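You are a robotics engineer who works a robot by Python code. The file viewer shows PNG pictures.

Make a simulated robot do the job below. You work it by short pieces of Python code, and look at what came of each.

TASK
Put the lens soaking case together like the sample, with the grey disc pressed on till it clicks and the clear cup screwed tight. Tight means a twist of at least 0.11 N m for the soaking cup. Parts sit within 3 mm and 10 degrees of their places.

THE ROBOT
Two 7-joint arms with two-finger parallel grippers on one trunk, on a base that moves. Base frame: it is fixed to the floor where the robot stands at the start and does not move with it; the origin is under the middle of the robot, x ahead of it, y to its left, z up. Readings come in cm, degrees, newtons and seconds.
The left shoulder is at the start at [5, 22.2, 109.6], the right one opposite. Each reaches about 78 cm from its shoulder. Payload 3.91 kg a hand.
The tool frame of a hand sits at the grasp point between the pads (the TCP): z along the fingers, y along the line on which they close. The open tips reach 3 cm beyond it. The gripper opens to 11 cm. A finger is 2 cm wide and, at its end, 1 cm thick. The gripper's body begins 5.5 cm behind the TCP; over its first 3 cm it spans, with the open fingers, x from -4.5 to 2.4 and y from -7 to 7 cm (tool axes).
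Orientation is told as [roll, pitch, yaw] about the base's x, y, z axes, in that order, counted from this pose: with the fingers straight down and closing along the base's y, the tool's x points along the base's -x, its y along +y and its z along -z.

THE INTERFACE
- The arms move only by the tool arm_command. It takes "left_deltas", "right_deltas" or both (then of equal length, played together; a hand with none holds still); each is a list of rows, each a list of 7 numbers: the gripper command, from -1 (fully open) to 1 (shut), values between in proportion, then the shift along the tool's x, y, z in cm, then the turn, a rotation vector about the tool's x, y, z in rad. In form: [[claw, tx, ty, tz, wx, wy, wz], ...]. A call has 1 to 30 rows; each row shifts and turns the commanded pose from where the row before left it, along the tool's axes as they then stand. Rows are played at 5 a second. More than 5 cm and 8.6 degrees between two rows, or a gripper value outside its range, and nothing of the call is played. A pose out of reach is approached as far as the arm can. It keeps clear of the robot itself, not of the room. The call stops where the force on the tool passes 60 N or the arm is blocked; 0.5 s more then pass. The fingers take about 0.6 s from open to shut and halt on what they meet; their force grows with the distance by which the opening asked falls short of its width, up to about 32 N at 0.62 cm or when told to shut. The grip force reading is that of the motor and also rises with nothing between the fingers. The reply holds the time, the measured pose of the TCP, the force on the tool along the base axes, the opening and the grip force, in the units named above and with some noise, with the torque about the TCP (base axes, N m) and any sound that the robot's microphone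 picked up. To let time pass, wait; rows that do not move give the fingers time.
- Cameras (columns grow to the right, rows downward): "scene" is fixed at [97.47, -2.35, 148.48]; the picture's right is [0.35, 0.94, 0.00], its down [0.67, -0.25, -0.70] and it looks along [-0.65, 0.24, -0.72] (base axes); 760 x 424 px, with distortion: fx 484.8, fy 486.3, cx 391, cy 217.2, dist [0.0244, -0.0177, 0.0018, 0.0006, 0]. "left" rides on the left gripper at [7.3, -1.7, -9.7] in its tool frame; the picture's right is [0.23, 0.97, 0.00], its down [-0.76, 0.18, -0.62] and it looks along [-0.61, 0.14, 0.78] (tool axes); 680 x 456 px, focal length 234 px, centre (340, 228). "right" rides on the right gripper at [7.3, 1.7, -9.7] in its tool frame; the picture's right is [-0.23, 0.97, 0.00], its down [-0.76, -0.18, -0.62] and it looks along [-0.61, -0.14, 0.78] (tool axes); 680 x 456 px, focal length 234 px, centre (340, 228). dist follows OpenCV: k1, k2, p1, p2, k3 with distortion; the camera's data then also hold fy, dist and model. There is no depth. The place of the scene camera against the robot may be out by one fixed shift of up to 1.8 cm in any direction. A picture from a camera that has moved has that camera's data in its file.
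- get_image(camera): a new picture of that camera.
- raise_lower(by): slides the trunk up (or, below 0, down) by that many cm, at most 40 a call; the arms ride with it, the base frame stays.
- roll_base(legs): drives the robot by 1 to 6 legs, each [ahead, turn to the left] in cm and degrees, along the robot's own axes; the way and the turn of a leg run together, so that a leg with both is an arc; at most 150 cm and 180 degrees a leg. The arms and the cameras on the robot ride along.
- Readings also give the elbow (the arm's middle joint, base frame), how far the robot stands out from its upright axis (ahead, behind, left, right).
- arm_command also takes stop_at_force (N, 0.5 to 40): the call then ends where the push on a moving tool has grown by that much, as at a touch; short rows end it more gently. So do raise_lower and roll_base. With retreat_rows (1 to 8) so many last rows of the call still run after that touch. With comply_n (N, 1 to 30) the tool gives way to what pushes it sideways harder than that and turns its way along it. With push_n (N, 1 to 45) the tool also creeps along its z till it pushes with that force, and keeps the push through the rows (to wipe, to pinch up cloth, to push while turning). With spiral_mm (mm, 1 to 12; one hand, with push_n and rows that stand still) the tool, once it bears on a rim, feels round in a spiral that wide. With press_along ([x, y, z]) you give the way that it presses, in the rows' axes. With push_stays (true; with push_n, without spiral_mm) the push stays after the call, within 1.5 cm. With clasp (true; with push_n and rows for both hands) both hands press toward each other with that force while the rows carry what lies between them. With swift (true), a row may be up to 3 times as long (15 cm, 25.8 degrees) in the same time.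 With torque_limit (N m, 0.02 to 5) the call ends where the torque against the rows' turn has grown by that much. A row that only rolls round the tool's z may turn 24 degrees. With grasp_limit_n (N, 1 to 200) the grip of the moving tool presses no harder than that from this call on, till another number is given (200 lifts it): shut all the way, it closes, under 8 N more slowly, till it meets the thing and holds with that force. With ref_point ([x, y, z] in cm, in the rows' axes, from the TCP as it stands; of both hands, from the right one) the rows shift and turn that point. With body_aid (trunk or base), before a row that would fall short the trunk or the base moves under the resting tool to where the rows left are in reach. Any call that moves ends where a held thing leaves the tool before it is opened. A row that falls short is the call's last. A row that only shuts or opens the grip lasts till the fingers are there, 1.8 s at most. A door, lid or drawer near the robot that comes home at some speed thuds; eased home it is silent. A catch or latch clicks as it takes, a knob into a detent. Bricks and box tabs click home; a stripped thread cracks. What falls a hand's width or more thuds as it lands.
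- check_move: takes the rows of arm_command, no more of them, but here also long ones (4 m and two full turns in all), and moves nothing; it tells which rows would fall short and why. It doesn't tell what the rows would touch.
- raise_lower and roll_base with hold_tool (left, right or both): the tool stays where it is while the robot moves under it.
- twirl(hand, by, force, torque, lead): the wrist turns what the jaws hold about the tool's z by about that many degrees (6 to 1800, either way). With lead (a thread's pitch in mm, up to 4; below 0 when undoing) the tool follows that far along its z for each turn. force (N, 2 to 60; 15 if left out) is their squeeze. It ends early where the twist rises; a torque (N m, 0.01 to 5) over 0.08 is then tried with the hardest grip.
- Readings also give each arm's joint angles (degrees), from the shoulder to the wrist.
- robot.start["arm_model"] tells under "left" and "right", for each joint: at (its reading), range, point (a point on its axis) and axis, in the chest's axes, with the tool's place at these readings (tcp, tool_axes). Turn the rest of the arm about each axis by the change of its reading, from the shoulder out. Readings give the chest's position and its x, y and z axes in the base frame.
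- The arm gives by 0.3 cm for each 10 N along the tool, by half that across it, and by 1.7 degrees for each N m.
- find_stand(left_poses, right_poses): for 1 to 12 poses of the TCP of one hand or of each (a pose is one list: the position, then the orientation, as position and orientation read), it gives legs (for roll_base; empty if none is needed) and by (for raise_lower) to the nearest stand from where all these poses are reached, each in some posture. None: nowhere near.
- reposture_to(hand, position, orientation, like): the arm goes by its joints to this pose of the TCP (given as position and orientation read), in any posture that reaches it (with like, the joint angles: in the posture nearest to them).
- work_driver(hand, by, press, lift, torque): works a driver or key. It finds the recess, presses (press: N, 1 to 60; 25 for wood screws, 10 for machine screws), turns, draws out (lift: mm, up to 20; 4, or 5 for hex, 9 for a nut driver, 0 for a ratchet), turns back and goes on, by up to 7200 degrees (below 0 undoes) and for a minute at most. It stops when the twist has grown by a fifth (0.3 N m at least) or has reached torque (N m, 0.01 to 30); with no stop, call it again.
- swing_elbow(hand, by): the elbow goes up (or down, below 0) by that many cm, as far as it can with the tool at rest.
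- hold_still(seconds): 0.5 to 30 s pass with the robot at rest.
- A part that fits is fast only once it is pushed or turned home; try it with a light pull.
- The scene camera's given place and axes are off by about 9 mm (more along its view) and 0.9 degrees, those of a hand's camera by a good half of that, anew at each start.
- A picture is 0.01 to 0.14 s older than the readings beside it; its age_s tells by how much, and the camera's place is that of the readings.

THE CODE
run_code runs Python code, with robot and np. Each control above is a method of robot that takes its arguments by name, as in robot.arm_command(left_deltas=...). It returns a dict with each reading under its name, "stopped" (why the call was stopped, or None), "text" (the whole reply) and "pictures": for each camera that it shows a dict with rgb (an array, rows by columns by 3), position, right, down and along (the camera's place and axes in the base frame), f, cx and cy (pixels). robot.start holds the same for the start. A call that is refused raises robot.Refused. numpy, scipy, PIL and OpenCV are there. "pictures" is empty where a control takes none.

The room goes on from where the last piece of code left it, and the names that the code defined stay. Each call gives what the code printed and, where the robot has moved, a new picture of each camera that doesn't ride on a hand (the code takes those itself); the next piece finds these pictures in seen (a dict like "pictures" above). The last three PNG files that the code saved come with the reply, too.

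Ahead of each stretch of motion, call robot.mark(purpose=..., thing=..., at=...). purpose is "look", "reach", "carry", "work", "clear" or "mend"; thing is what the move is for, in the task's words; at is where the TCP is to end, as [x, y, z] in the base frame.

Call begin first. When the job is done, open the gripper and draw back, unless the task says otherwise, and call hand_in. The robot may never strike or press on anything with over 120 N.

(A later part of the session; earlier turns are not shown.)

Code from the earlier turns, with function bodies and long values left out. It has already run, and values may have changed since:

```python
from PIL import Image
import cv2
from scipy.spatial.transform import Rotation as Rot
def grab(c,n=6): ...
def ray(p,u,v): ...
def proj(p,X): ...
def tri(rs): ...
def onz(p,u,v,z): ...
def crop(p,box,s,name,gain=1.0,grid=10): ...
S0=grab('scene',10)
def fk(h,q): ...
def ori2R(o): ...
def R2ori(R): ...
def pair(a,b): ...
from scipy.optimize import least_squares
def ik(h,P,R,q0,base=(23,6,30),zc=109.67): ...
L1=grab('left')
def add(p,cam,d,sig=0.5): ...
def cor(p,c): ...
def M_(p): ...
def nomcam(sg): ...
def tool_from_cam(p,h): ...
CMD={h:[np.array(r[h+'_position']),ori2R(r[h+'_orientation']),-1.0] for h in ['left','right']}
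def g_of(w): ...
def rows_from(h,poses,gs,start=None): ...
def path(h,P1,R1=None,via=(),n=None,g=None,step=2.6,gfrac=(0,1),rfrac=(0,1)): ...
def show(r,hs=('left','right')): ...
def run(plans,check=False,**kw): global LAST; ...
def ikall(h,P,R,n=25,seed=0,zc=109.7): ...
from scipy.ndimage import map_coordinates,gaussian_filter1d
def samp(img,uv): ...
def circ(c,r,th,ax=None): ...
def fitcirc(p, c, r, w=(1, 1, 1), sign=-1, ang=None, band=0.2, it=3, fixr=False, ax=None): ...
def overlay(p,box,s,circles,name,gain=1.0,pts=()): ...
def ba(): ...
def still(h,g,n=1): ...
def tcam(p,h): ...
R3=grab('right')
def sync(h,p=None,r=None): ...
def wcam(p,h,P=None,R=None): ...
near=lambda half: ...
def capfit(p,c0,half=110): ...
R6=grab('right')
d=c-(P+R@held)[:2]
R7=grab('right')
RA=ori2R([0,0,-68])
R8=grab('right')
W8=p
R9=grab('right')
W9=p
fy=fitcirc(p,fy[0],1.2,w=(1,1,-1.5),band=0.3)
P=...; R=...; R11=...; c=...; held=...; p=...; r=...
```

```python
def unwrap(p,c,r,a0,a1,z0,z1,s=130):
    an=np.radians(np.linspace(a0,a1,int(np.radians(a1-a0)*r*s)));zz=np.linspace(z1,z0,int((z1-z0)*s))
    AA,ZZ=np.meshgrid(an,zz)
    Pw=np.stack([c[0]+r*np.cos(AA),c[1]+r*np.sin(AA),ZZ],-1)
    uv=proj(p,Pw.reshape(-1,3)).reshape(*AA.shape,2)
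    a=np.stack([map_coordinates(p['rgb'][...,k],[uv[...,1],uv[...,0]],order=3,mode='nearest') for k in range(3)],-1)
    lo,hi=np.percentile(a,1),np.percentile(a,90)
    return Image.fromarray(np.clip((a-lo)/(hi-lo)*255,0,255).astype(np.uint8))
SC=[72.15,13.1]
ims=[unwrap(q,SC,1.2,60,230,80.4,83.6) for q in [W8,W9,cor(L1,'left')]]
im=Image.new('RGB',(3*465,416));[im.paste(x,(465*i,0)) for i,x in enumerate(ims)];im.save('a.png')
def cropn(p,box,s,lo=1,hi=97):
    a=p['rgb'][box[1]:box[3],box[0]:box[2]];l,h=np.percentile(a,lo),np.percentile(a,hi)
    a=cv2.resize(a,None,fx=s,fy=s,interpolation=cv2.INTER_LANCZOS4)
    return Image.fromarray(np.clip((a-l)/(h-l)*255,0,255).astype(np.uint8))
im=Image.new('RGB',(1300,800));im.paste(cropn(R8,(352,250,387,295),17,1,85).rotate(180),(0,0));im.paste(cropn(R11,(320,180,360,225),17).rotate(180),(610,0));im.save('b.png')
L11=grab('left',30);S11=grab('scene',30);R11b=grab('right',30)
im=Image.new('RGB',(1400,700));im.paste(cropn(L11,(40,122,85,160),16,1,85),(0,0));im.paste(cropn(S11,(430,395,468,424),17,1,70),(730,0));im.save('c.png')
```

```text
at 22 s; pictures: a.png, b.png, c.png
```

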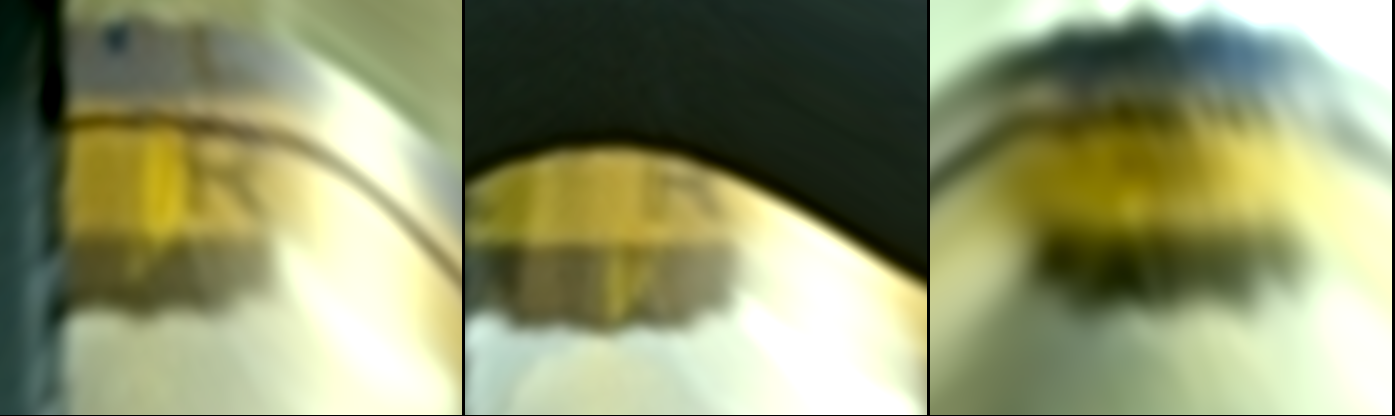

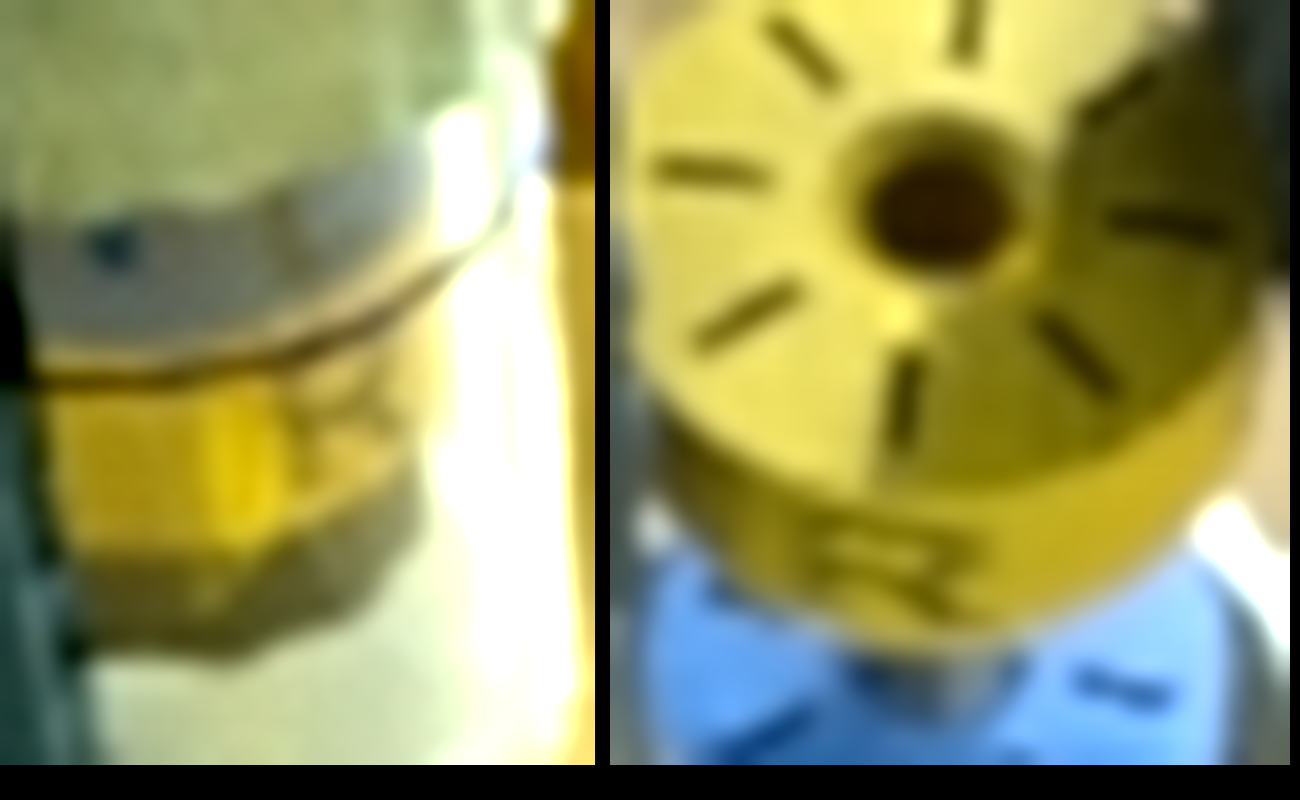

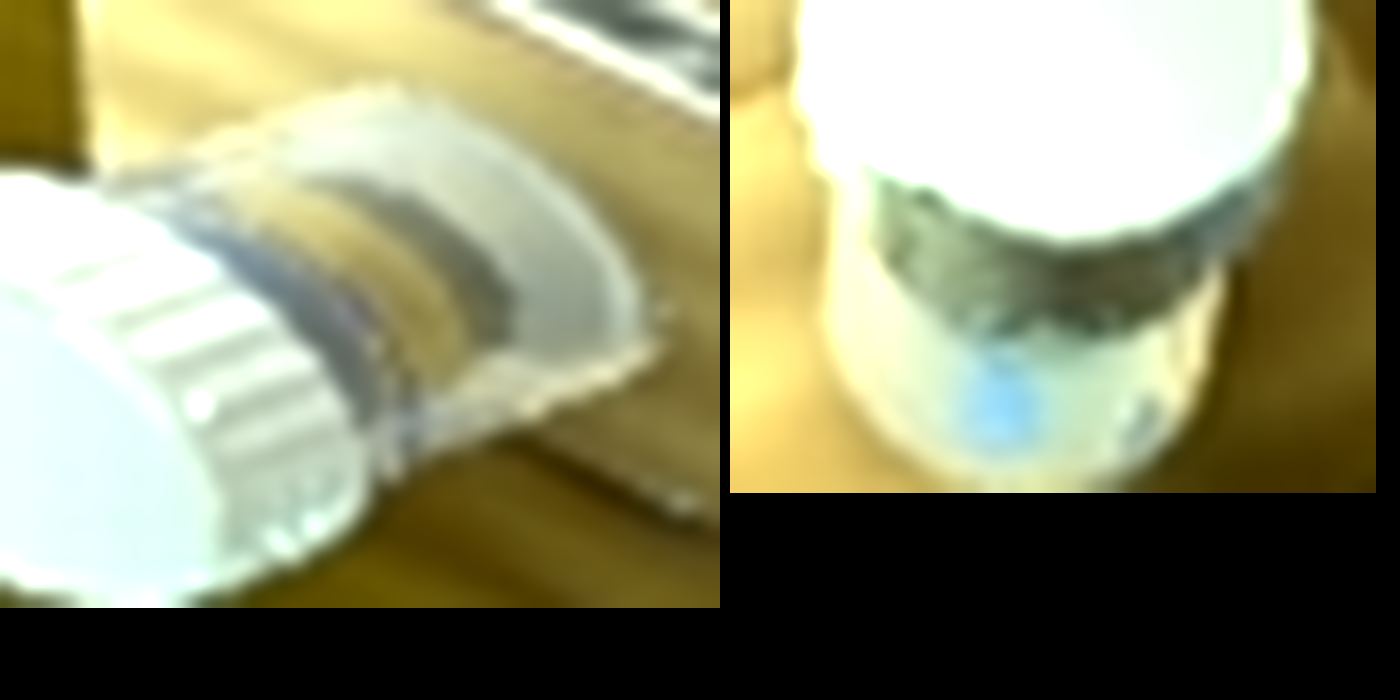

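```python
S11=grab('scene',60)
im=Image.new('RGB',(1400,900));im.paste(cropn(S11,(505,308,540,353),20,1,95),(0,0));im.paste(cropn(S0,(490,362,524,395),20,1,99),(710,0));im.save('a.png')
p=wcam(R11b,'right');uv=proj(p,[59.5,32.8,78.4])[0];print(uv)
u,v=int(uv[0]),int(uv[1])
crop(R11b,(u-30,v-30,u+30,v+30),14,'b.png',1.8,5)
crop(R11b,(0,0,680,330),2,'c.png',1.1,50)
```

```text
[264.607 107.631]
at 22 s; pictures: a.png, b.png, c.png
```

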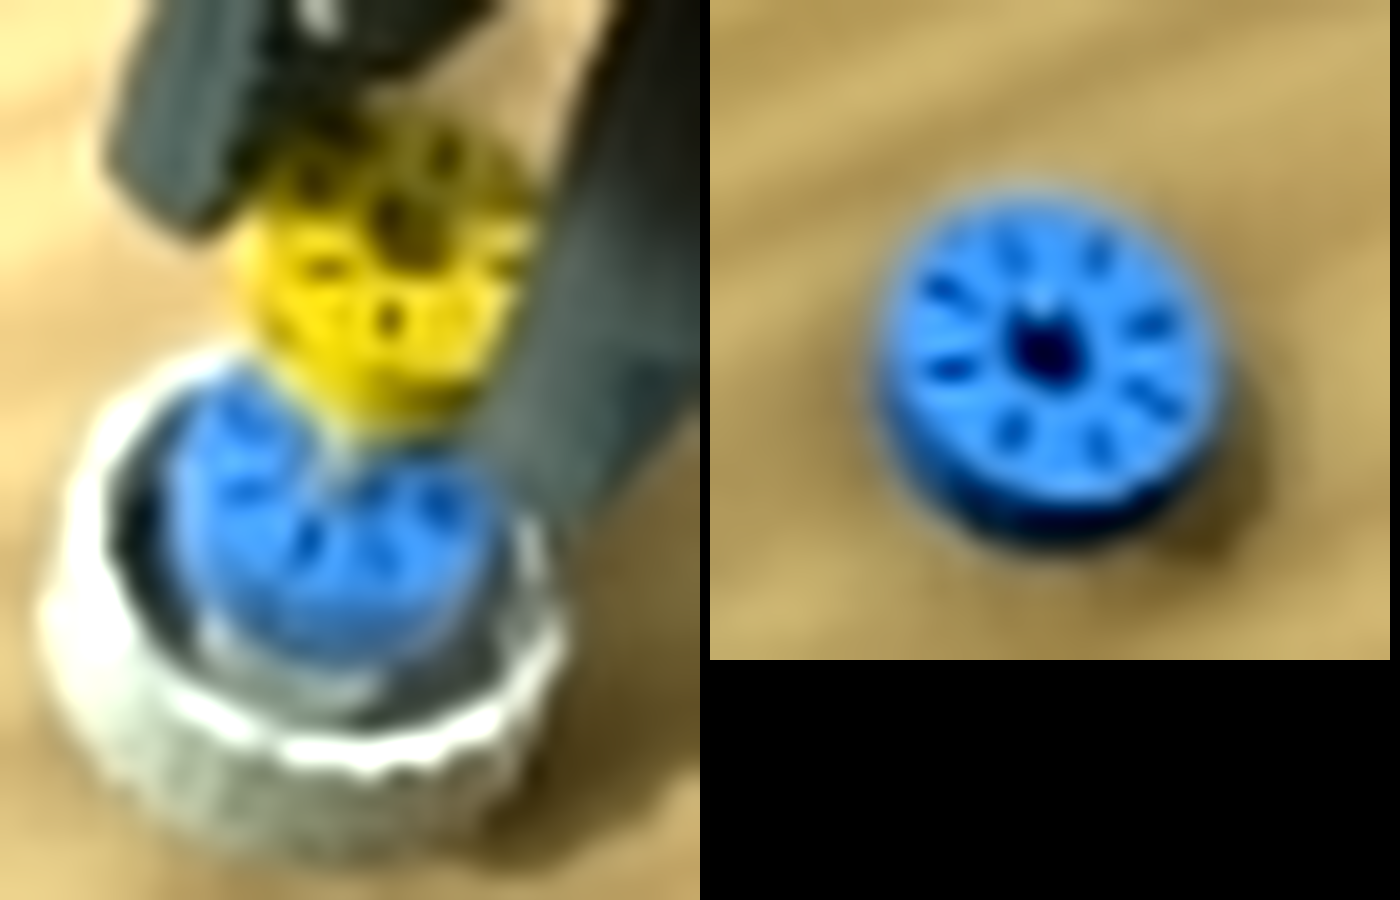

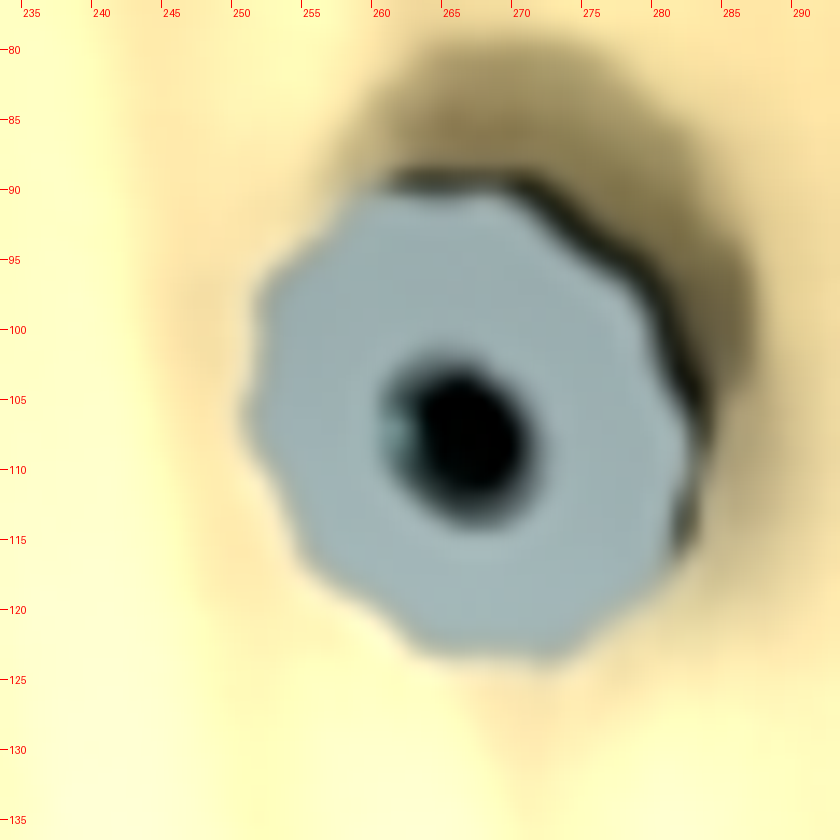

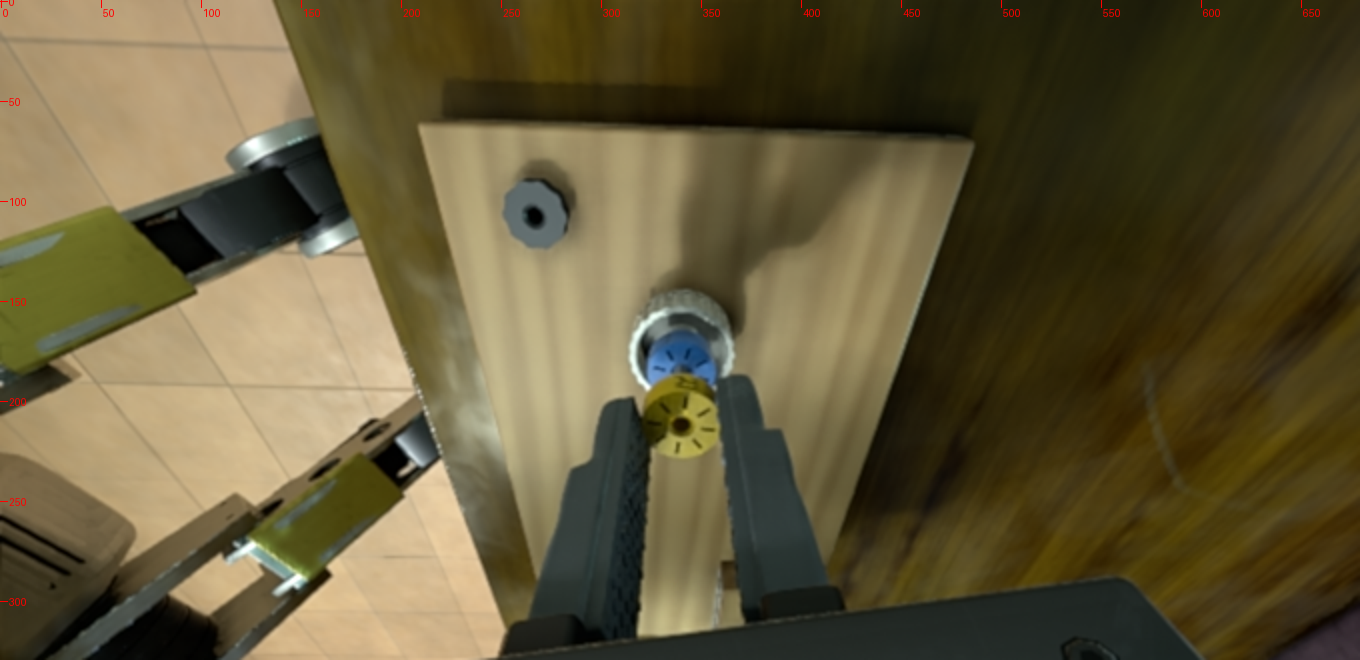

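```python
pt=tcam(R7,'right');o,d=ray(pt,341,235.7);print('stem tip in tool',o+d*(-0.11-o[0])/d[0],'blue top 2.06')
p=wcam(R11b,'right');W11=p
fg=fitcirc(p,[59.6,32.8,78.43],1.03,w=(1,0,-1),sign=1,band=0.25);print(fg)
fgh=fitcirc(p,[59.6,32.8,78.43],0.36,sign=1,band=0.12);print(fgh)
Pb,Rb=np.array([70.276,23.863,80.741]),ori2R([-0.18,-0.17,-67.66])
q=wcam(R3,'right',Pb,Rb);f=fitcirc(q,[70.3,23.8,78.7],1.19,w=(0,0,1));print(f)
a=unwrap(q,f[0],1.2,30,180,77.5,78.9,300)
pt=tcam(R11b,'right');fh=fitcirc(pt,[0.03,0,2.28],1.19,w=(1,1,-1.5),band=0.12,ang=list(range(-60,70,4))+list(range(120,240,4)));print('held',fh)
cy=P+R@fh[0]
b=unwrap(p,cy,1.2,30,180,cy[2]-1.2,cy[2]+0.2,300)
from PIL import ImageDraw
im=Image.new('RGB',(942,840));im.paste(a,(0,0));im.paste(b,(0,420));dd=ImageDraw.Draw(im)
for k in range(30,180,10): x=(k-30)/150*942;dd.line([x,410,x,430],fill='red');dd.text((x+2,420),str(k),fill='red')
im.save('a.png')
```

```text
stem tip in tool [-0.11   0.025  0.409] blue top 2.06
(array([59.684, 32.862, 78.43 ]), np.float64(1.0018575521138031), 0.018553672730004578)
(array([59.619, 32.784, 78.43 ]), np.float64(0.31176380253594704), 0.010757154599816715)
(array([70.31 , 23.776, 78.7  ]), np.float64(1.1869909966907168), 0.006812330634034414)
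held (array([ 0.083, -0.014,  2.28 ]), np.float64(1.214098277087638), 0.0219757446661919)
at 22 s; pictures: a.png
```

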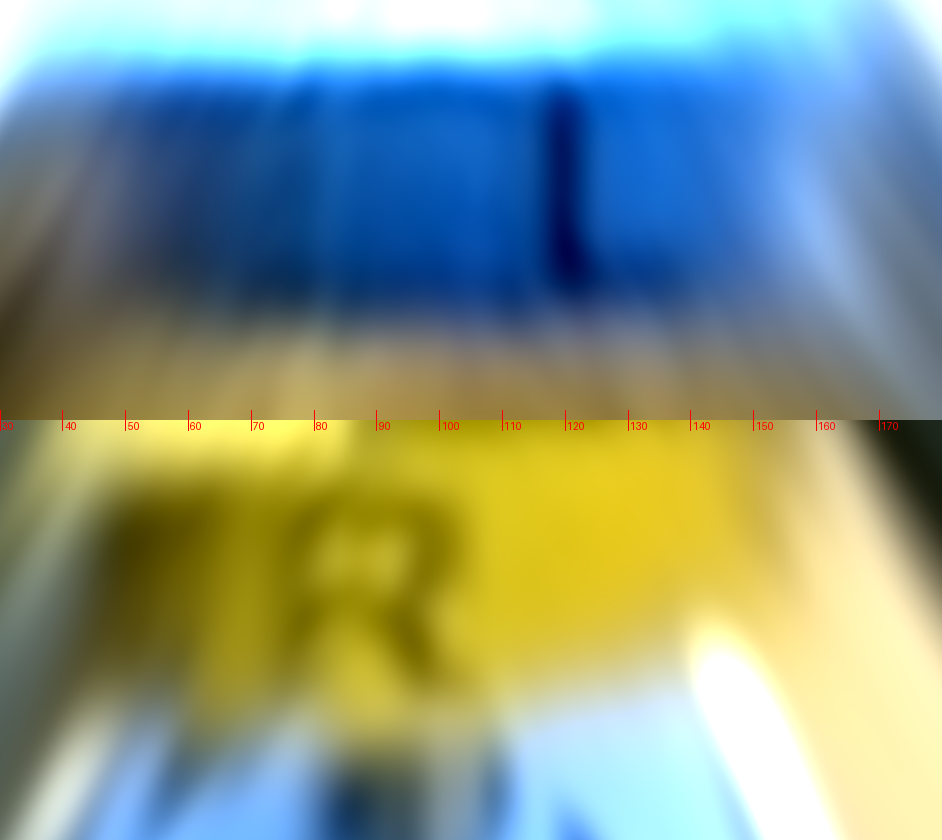

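```python
held=np.array([0.06,0.0,3.15])
GREY=np.array([59.65,32.85])
RB=ori2R([0,0,-46.5])
T=np.array([*GREY,78.45+2.2])-RB@held
robot.mark(purpose='carry',thing='yellow lens basket',at=[float(T[0]),float(T[1]),81.6])
r=run({'right':path('right',T,RB,via=[[*(0.15*P[:2]+0.85*T[:2]),P[2]+0.8]],n=6)})
R12=grab('right');P,R=sync('right',R12);p=wcam(R12,'right');toward=125
fg2=fitcirc(p,[*GREY,78.45],1.0,w=(0,0,1),sign=-1,band=0.25,ang=near(60),fixr=True);print(fg2)
fg3=fitcirc(p,[*GREY,77.77],1.0,w=(1,0,0),sign=1,band=0.3,ang=near(80));print(fg3)
print(P+R@held)
overlay(p,(295,145,385,235),10,[fg2[:2],fg3[:2]],'a.png',1.3)
crop(R12,(0,0,680,330),2,'c.png',1.1,50)
```

```text
t 23.6 stopped: None
  right [59.46, 32.97, 83.5] [0.2, -0.2, -46.3] F [-0.1, -0.1, 0.4] M [0.04, 0.0, -0.01] w 2.21 18.2 
    q [91.1, 0.4, -105.3, 75.8, -85.3, 75.5, -29.8] el [63.98, 5.34, 109.62]
  >> right joints allow a turn about the tool's z of: [200.0, -140.0]
(array([59.585, 32.944, 78.45 ]), 1.0, 0.019470228898386732)
(array([59.565, 32.974, 77.77 ]), np.float64(0.9564046668784068), 0.01491388747322292)
[59.46  33.007 80.376]
at 24 s; pictures: scene, a.png, c.png
```

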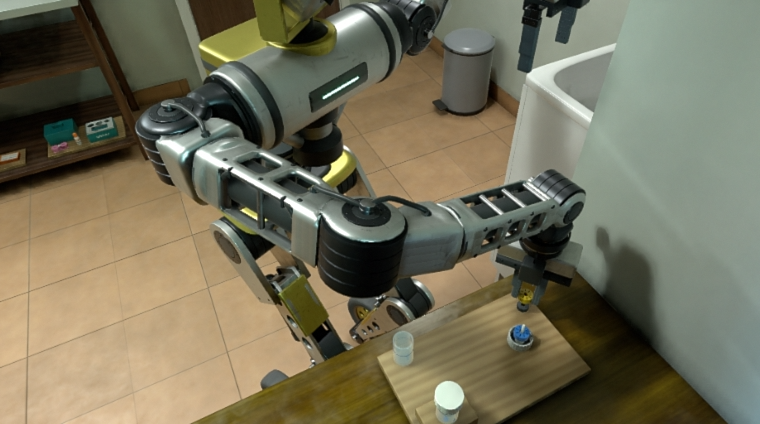

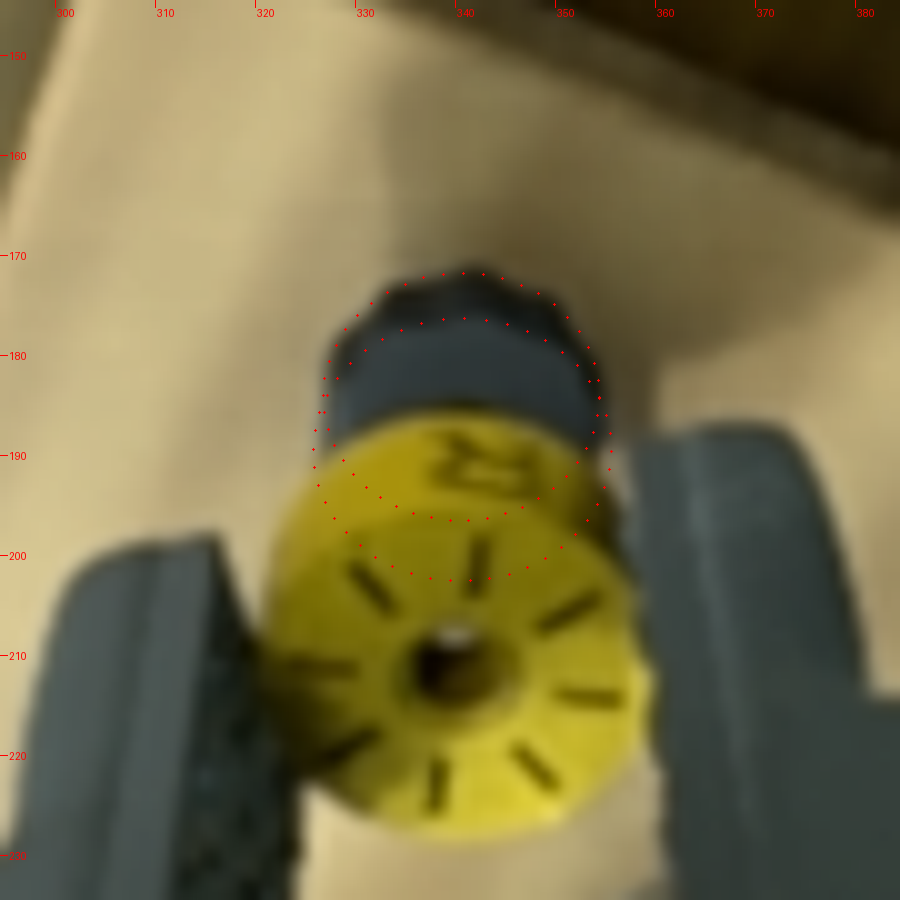

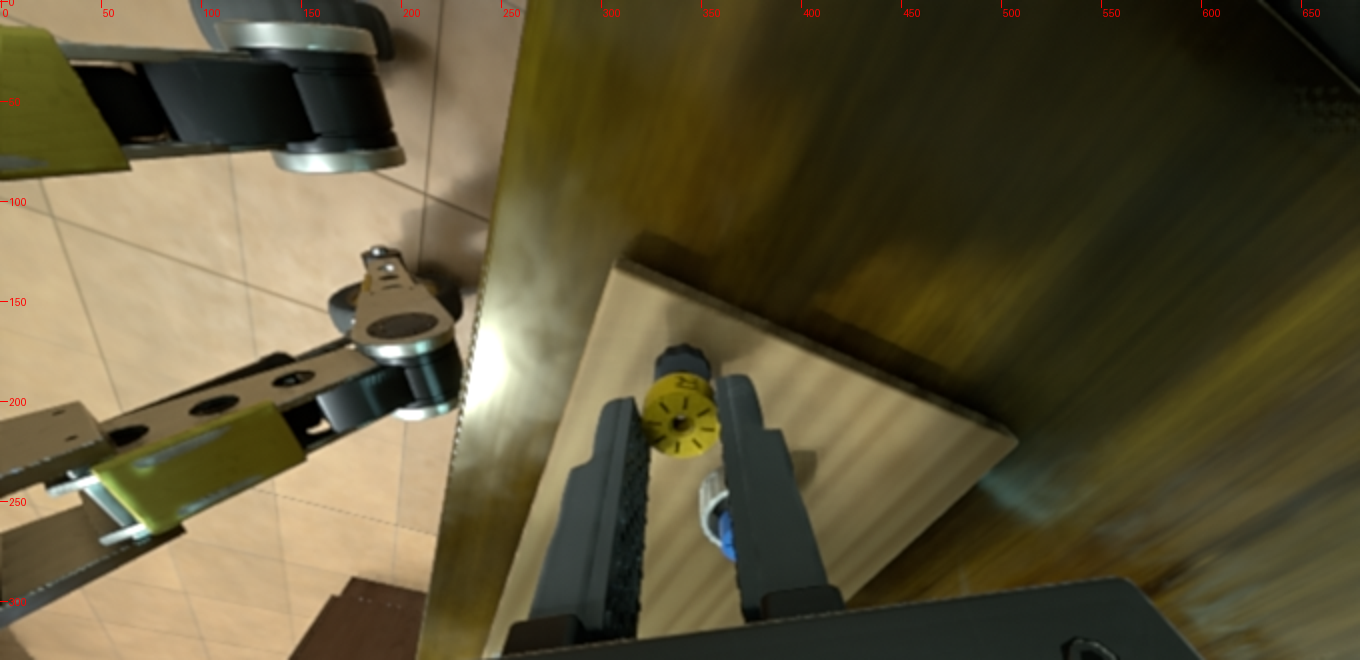

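```python
d=np.array([0.12,-0.07])
zs=[82.9,82.2,81.8,81.65,81.55]
r=run({'right':([(np.array([P[0]+d[0],P[1]+d[1],z]),RB) for z in zs],[1.0]*len(zs))},stop_at_force=3)
R13=grab('right',15);P,R=sync('right',R13);p=wcam(R13,'right')
h=P+R@held;print(h)
fg3=fitcirc(p,[*h[:2],77.77],0.98,w=(1,0,0),sign=1,band=0.2,ang=near(45),fixr=True);print(fg3)
overlay(p,(305,170,375,240),12,[fg3[:2],(h,1.2)],'a.png',1.5)
crop(grab('scene'),(505,285,545,325),16,'b.png',1.5)
```

```text
t 25.1 stopped: None
  right [59.81, 32.75, 81.64] [-0.4, 0.3, -46.3] F [-0.1, -0.3, 2.0] M [0.01, 0.01, -0.04] w 2.21 18.8 
    q [89.0, 0.3, -106.2, 74.3, -86.1, 74.2, -30.9] el [64.11, 5.27, 108.44]
  >> right joints allow a turn about the tool's z of: [200.0, -140.0]
[59.691 32.78  78.517]
(array([59.567, 32.975, 77.77 ]), 0.98, 0.02067041889766197)
at 25 s; pictures: scene, a.png, b.png
```

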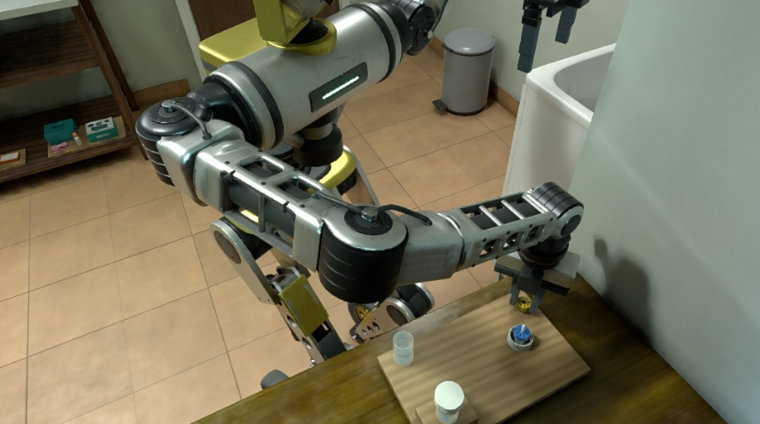

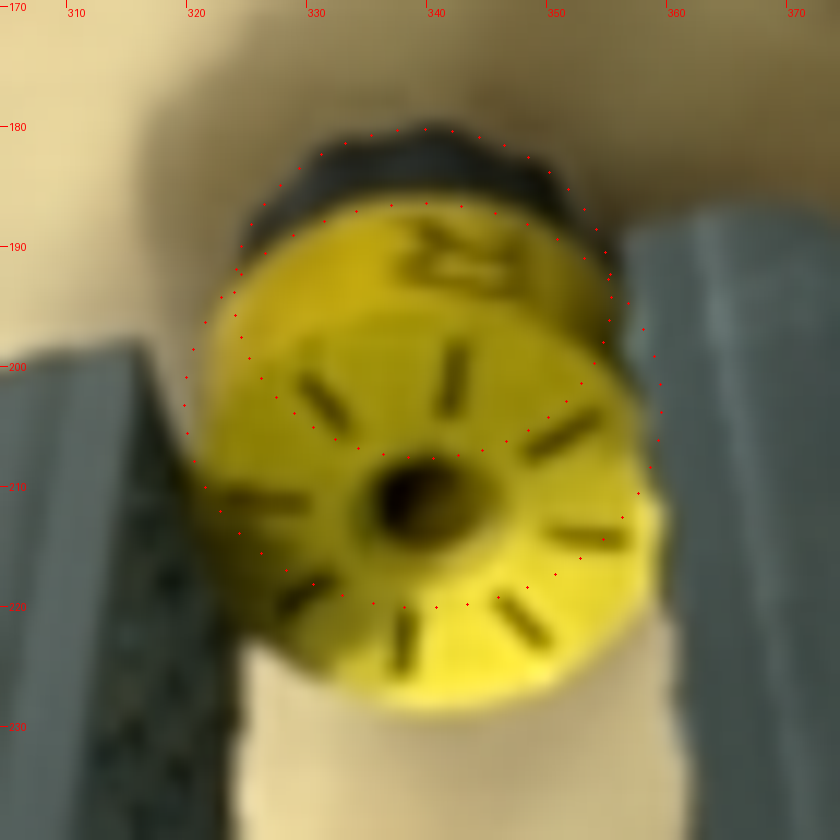

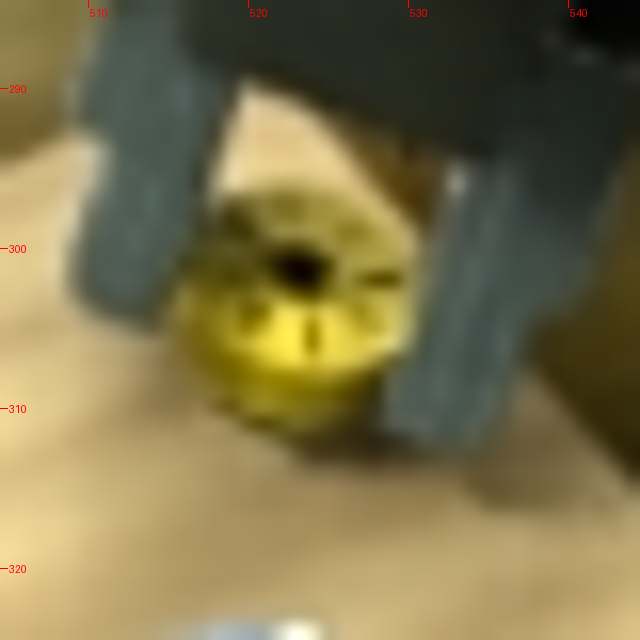

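```python
d=np.array([-0.11,0.16])
r=run({'right':([(P+[0.3*d[0],0.3*d[1],0.12],RB),(P+[d[0],d[1],0.1],RB),(P+[d[0],d[1],0.02],RB)],[1.0]*3)},stop_at_force=4)
R13=grab('right',15);P,R=sync('right',R13);p=wcam(R13,'right')
held=np.array([0.085,0.0,3.15])
h=P+R@held;print(h)
fg3=fitcirc(p,[*h[:2],77.77],0.98,w=(1,0,0),sign=1,band=0.2,ang=near(45),fixr=True);print(fg3)
overlay(p,(305,170,375,240),12,[fg3[:2],(h,1.2)],'a.png',1.5)
```

```text
t 25.9 stopped: None
  right [59.68, 32.93, 81.68] [0.0, -0.2, -46.7] F [0.3, 0.0, -0.1] M [-0.02, 0.01, 0.01] w 2.21 19.4 
    q [89.2, 0.0, -106.4, 74.5, -86.5, 74.1, -29.9] el [64.02, 5.21, 108.51]
  >> right joints allow a turn about the tool's z of: [200.0, -140.0]
[59.608 32.949 78.559]
(array([59.583, 32.99 , 77.77 ]), 0.98, 0.014123800781454254)
at 26 s; pictures: scene, a.png
```

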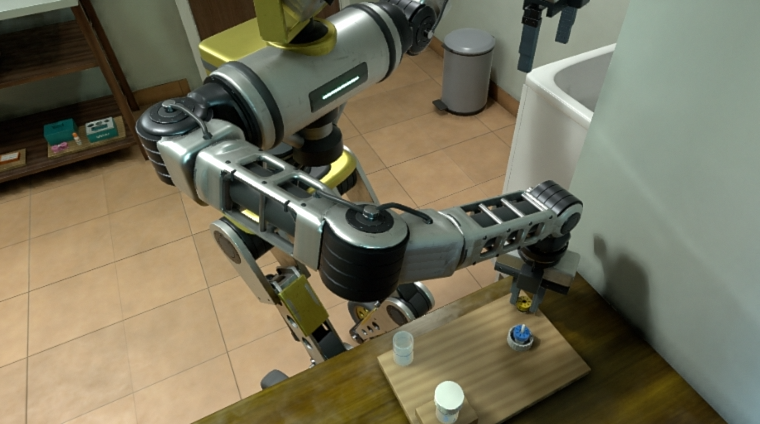

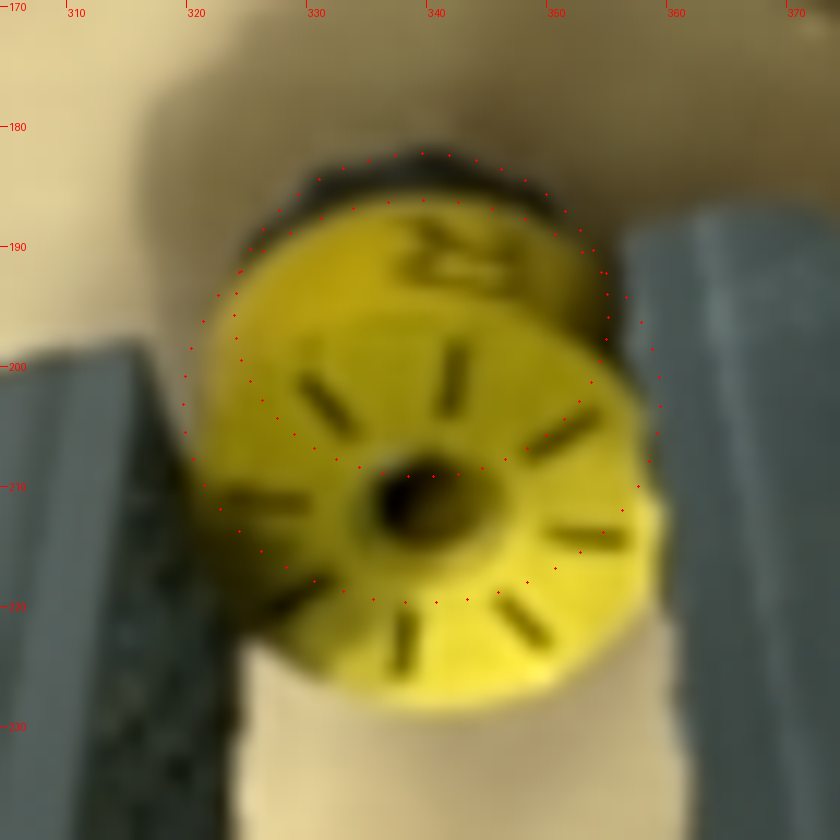

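```python
STACK=np.array([59.6,32.96])
robot.mark(purpose='clear',thing='yellow lens basket',at=[float(x) for x in P])
r=run({'right':([(P-[0,0,0.04],R),(P-[0,0,0.04],R)],[1.0,g_of(3.6)])})
robot.mark(purpose='mend',thing='blue lens basket',at=[64.92,29.12,82.55])
r=run({'right':path('right',[64.92,29.12,83.7],R,via=[P+[0.2,-0.2,4],[64.7,29.2,86.6]],n=9)})
R14=grab('right');print(CMD['right'][0]);P,R=sync('right',R14);p=wcam(R14,'right')
c=capfit(p,[64.92,29.12],80);fbl=fitcirc(p,[*c,80.3],1.19,w=(-1,0,1.5));print(fbl,P)
fy=fitcirc(p,[*STACK,79.4],1.19,w=(1,1,-1.5));print(fy)
overlay(p,(270,70,410,250),5,[([*c,79.3],1.89),fbl[:2],fy[:2]],'a.png',1.2)
```

```text
t 26.6 stopped: None
  right [59.55, 33.02, 81.57] [0.0, -0.2, -46.7] F [0.0, 0.9, -0.2] M [-0.02, 0.01, 0.02] w 3.6 0.0 
    q [89.1, 0.0, -106.5, 74.4, -86.6, 74.0, -29.9] el [63.81, 5.59, 108.43]
  >> right joints allow a turn about the tool's z of: [200.0, -140.0]
t 28.8 stopped: None
  right [64.85, 29.09, 83.65] [0.0, -0.2, -46.7] F [1.2, -0.3, 0.0] M [-0.01, -0.02, 0.04] w 3.6 0.1 
    q [92.4, 9.3, -106.8, 78.3, -84.4, 74.5, -36.1] el [66.38, 1.1, 110.13]
  >> right joints allow a turn about the tool's z of: [210.0, -130.0]
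[64.92 29.12 83.7 ]
  cap (array([64.812, 29.265, 79.3  ]), 1.625, 0.01365248527287466) (array([64.796, 29.238, 79.3  ]), 1.89, 0.03221327101076088)
(array([64.862, 29.126, 80.3  ]), np.float64(1.1863848415259348), 0.028114176949925684) [64.89  29.037 83.688]
(array([59.631, 32.911, 79.4  ]), np.float64(1.1714865623922366), 0.006233837173032164)
at 29 s; pictures: scene, a.png
```

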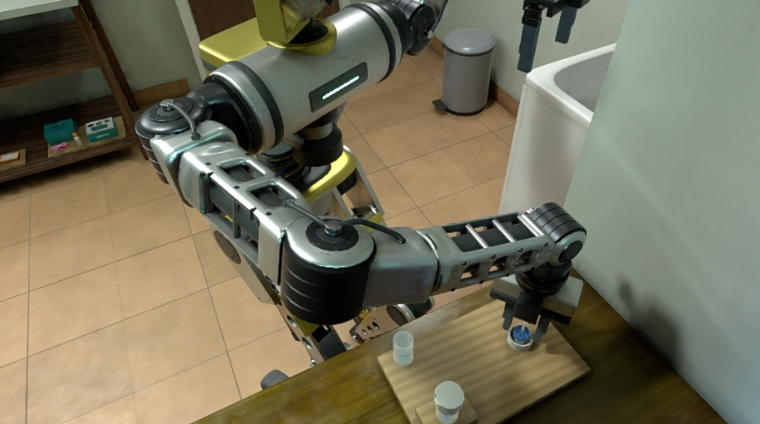

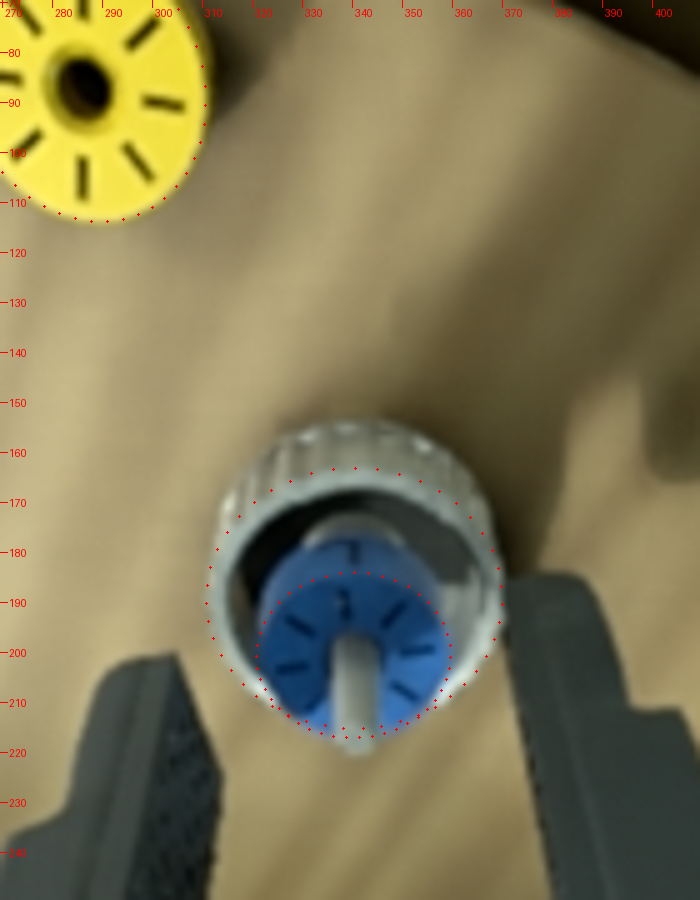

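```python
r=run({'right':path('right',[P[0]-0.04,P[1]+0.08,82.62],R,n=2)},stop_at_force=5)
r=run({'right':still('right',1.0)})
R15=grab('right');Pc=CMD['right'][0].copy()
pt=tcam(R15,'right');fh=fitcirc(pt,[0.05,0,2.3],1.19,w=(-1,0,1.5),band=0.25,ang=list(range(-60,70,4))+list(range(120,240,4)));print('held',fh)
assert 2.1<r['right_gripper_width']<2.5
RC=Rot.from_euler('z',-21.5,degrees=True).as_matrix()@R
up=[(Pc+[0,0,z],R) for z in [0.4,1.1,1.9,2.7,3.5]]
CMD['right'][0]=up[-1][0]
po,gs=path('right',[*STACK,79.4+1.6+3.2],RC,via=[up[-1][0]+[-0.5,0.4,1.5],[*STACK,87]],n=8)
CMD['right'][0]=Pc
robot.mark(purpose='carry',thing='blue lens basket',at=[float(STACK[0]),float(STACK[1]),82.6])
r=run({'right':(up+po+[po[-1]],[1.0]*(len(up)+len(po)+1))})
R16=grab('right',12);Pc,Rc=CMD['right'][:2];P,R=sync('right',R16);p=wcam(R16,'right');toward=105
pt=tcam(R16,'right');fh=fitcirc(pt,fh[0],1.19,w=(-1,0,1.5),band=0.15,ang=list(range(-60,70,4))+list(range(120,240,4)));print('held',fh)
fy=fitcirc(p,[*STACK,79.4],1.19,w=(1,1,-1.5),ang=near(85));print(fy)
held=np.array([*fh[0][:2],3.2]);print(P+R@held,Pc,P)
overlay(p,(295,145,385,245),9,[fy[:2],(P+R@fh[0],fh[1]),(P+R@held,1.19)],'a.png',1.3)
crop(grab('scene'),(495,280,555,360),10,'b.png',1.3)
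```

```text
t 29.7 stopped: None
  right [64.8, 29.12, 82.57] [0.0, -0.2, -46.7] F [-1.0, -0.1, -0.6] M [0.0, 0.02, 0.01] w 3.6 0.0 
    q [91.1, 8.8, -107.4, 77.4, -85.2, 73.5, -36.2] el [66.34, 1.18, 109.5]
  >> right joints allow a turn about the tool's z of: [210.0, -130.0]
t 30.7 stopped: None
  right [64.8, 29.12, 82.58] [0.0, -0.2, -46.7] F [1.0, 0.7, -0.2] M [-0.01, 0.03, 0.01] w 2.19 17.9 
    q [91.1, 8.7, -107.4, 77.5, -85.2, 73.5, -36.2] el [66.34, 1.18, 109.5]
  >> left_mean force: [0.18, -0.12, -0.27]
  >> right_mean force: [0.3, -0.06, -0.07]
  >> right joints allow a turn about the tool's z of: [210.0, -130.0]
held (array([-0.124, -0.047,  2.3  ]), np.float64(1.2296552390706363), 0.04207041078211171)
t 33.8 stopped: None
  right [59.45, 32.87, 84.31] [0.2, -0.1, -68.3] F [-0.2, 0.2, -0.4] M [-0.01, -0.02, -0.01] w 2.19 18.3 
    q [92.7, 0.3, -106.2, 76.1, -83.6, 75.0, -7.9] el [64.25, 5.51, 110.2]
  >> right joints allow a turn about the tool's z of: [180.0, -160.0]
held (array([-0.137, -0.037,  2.3  ]), np.float64(1.2174241121852867), 0.00837886006715216)
(array([59.576, 32.876, 79.4  ]), np.float64(1.1184285748593499), 0.025508783328815787)
[59.505 32.719 81.087] [59.6  32.96 84.2 ] [59.476 32.86  84.287]
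at 34 s; pictures: scene, a.png, b.png
```

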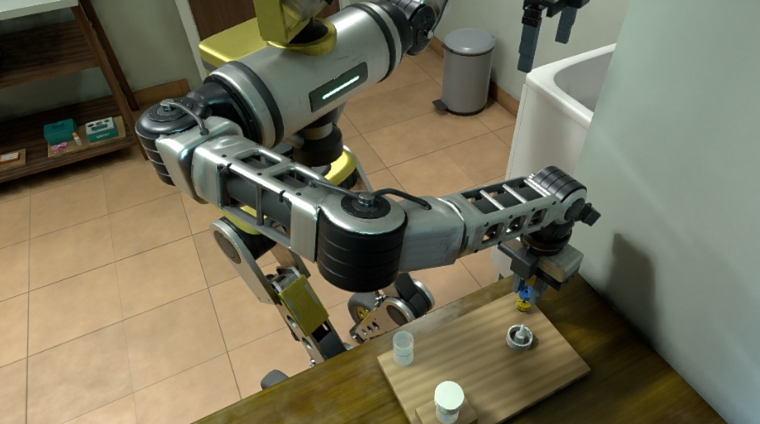

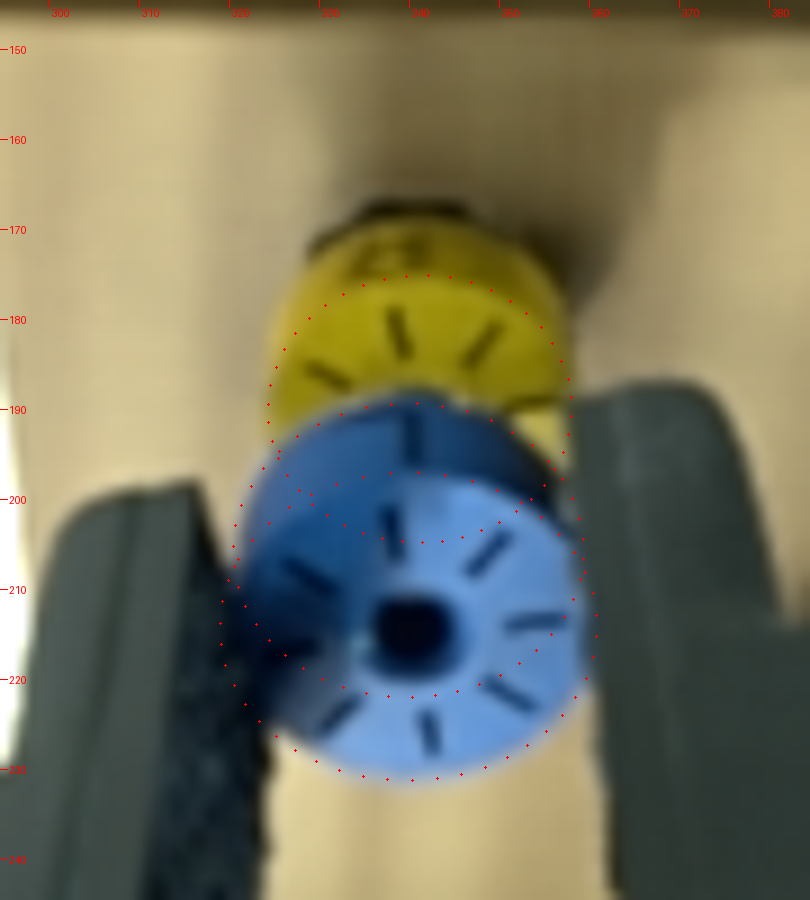

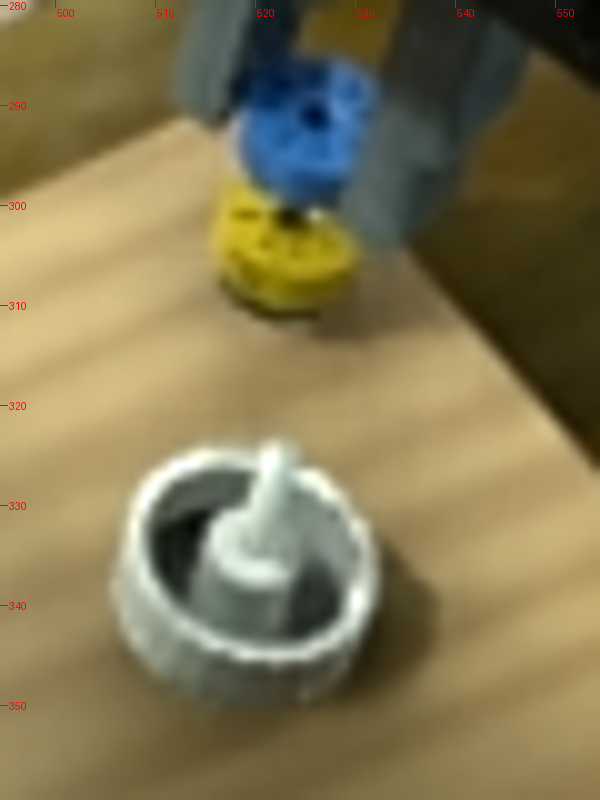

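```python
def slotfit(p,uvs,z,r=None):
    Q=np.array([onz(p,*uv,z)[:2] for uv in uvs])
    s=least_squares(lambda x:np.hypot(*(Q-x[:2]).T)-(r or x[2]),[*(Q.mean(0)-0.3*R[:2,0]),0.75]);return s.x
zb=P[2]-2.15
sb=slotfit(p,[(338.2,203.9),(349,206.3),(354,213.9),(351.3,221.7),(342.4,226),(332.3,223.8),(329,208.7)],zb)
sy=slotfit(p,[(338.9,181.7),(348.3,183),(331.2,186.3),(353.3,189.3)],79.4,sb[2]);print(sb,sy)
d=sy[:2]-sb[:2];print(d)
held=R.T@(np.array([*sb[:2],zb-0.9])-P);print(held)
assert np.linalg.norm(d)<0.35
zs=[83.7,83.1,82.75,82.7]
r=run({'right':([(np.array([P[0]+d[0],P[1]+d[1],z]),R) for z in zs],[1.0]*len(zs))},stop_at_force=3)
R17=grab('right',15);P,R=sync('right',R17);p=wcam(R17,'right');h=P+R@held;print(h)
fy=fitcirc(p,[*h[:2],78.5],1.19,w=(1,1,-2),ang=near(60),fixr=True);print(fy)
fbb=fitcirc(p,h,1.19,w=(-1,-1,2),ang=near(60),fixr=True);print(fbb)
overlay(p,(305,170,375,240),12,[fy[:2],fbb[:2]],'a.png',1.5)
crop(grab('scene'),(505,285,545,325),16,'b.png',1.5)
```

```text
[59.515 32.811  0.785] [59.619 32.785  0.75 ]
[ 0.104 -0.026]
[-0.055  0.007  3.05 ]
t 35.0 stopped: None
  right [59.69, 33.22, 82.56] [0.2, -0.1, -68.3] F [0.0, 0.1, 0.3] M [-0.05, -0.01, -0.01] w 2.19 18.7 
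    q [90.9, -0.3, -107.3, 74.5, -84.7, 73.7, -8.5] el [63.72, 5.41, 109.53]
  >> right joints allow a turn about the tool's z of: [180.0, -160.0]
[59.744 33.08  79.495]
(array([59.648, 33.021, 78.5  ]), 1.19, 0.016339632291004436)
(array([59.729, 33.136, 79.495]), 1.19, 0.012446296523695999)
at 35 s; pictures: scene, a.png, b.png
```

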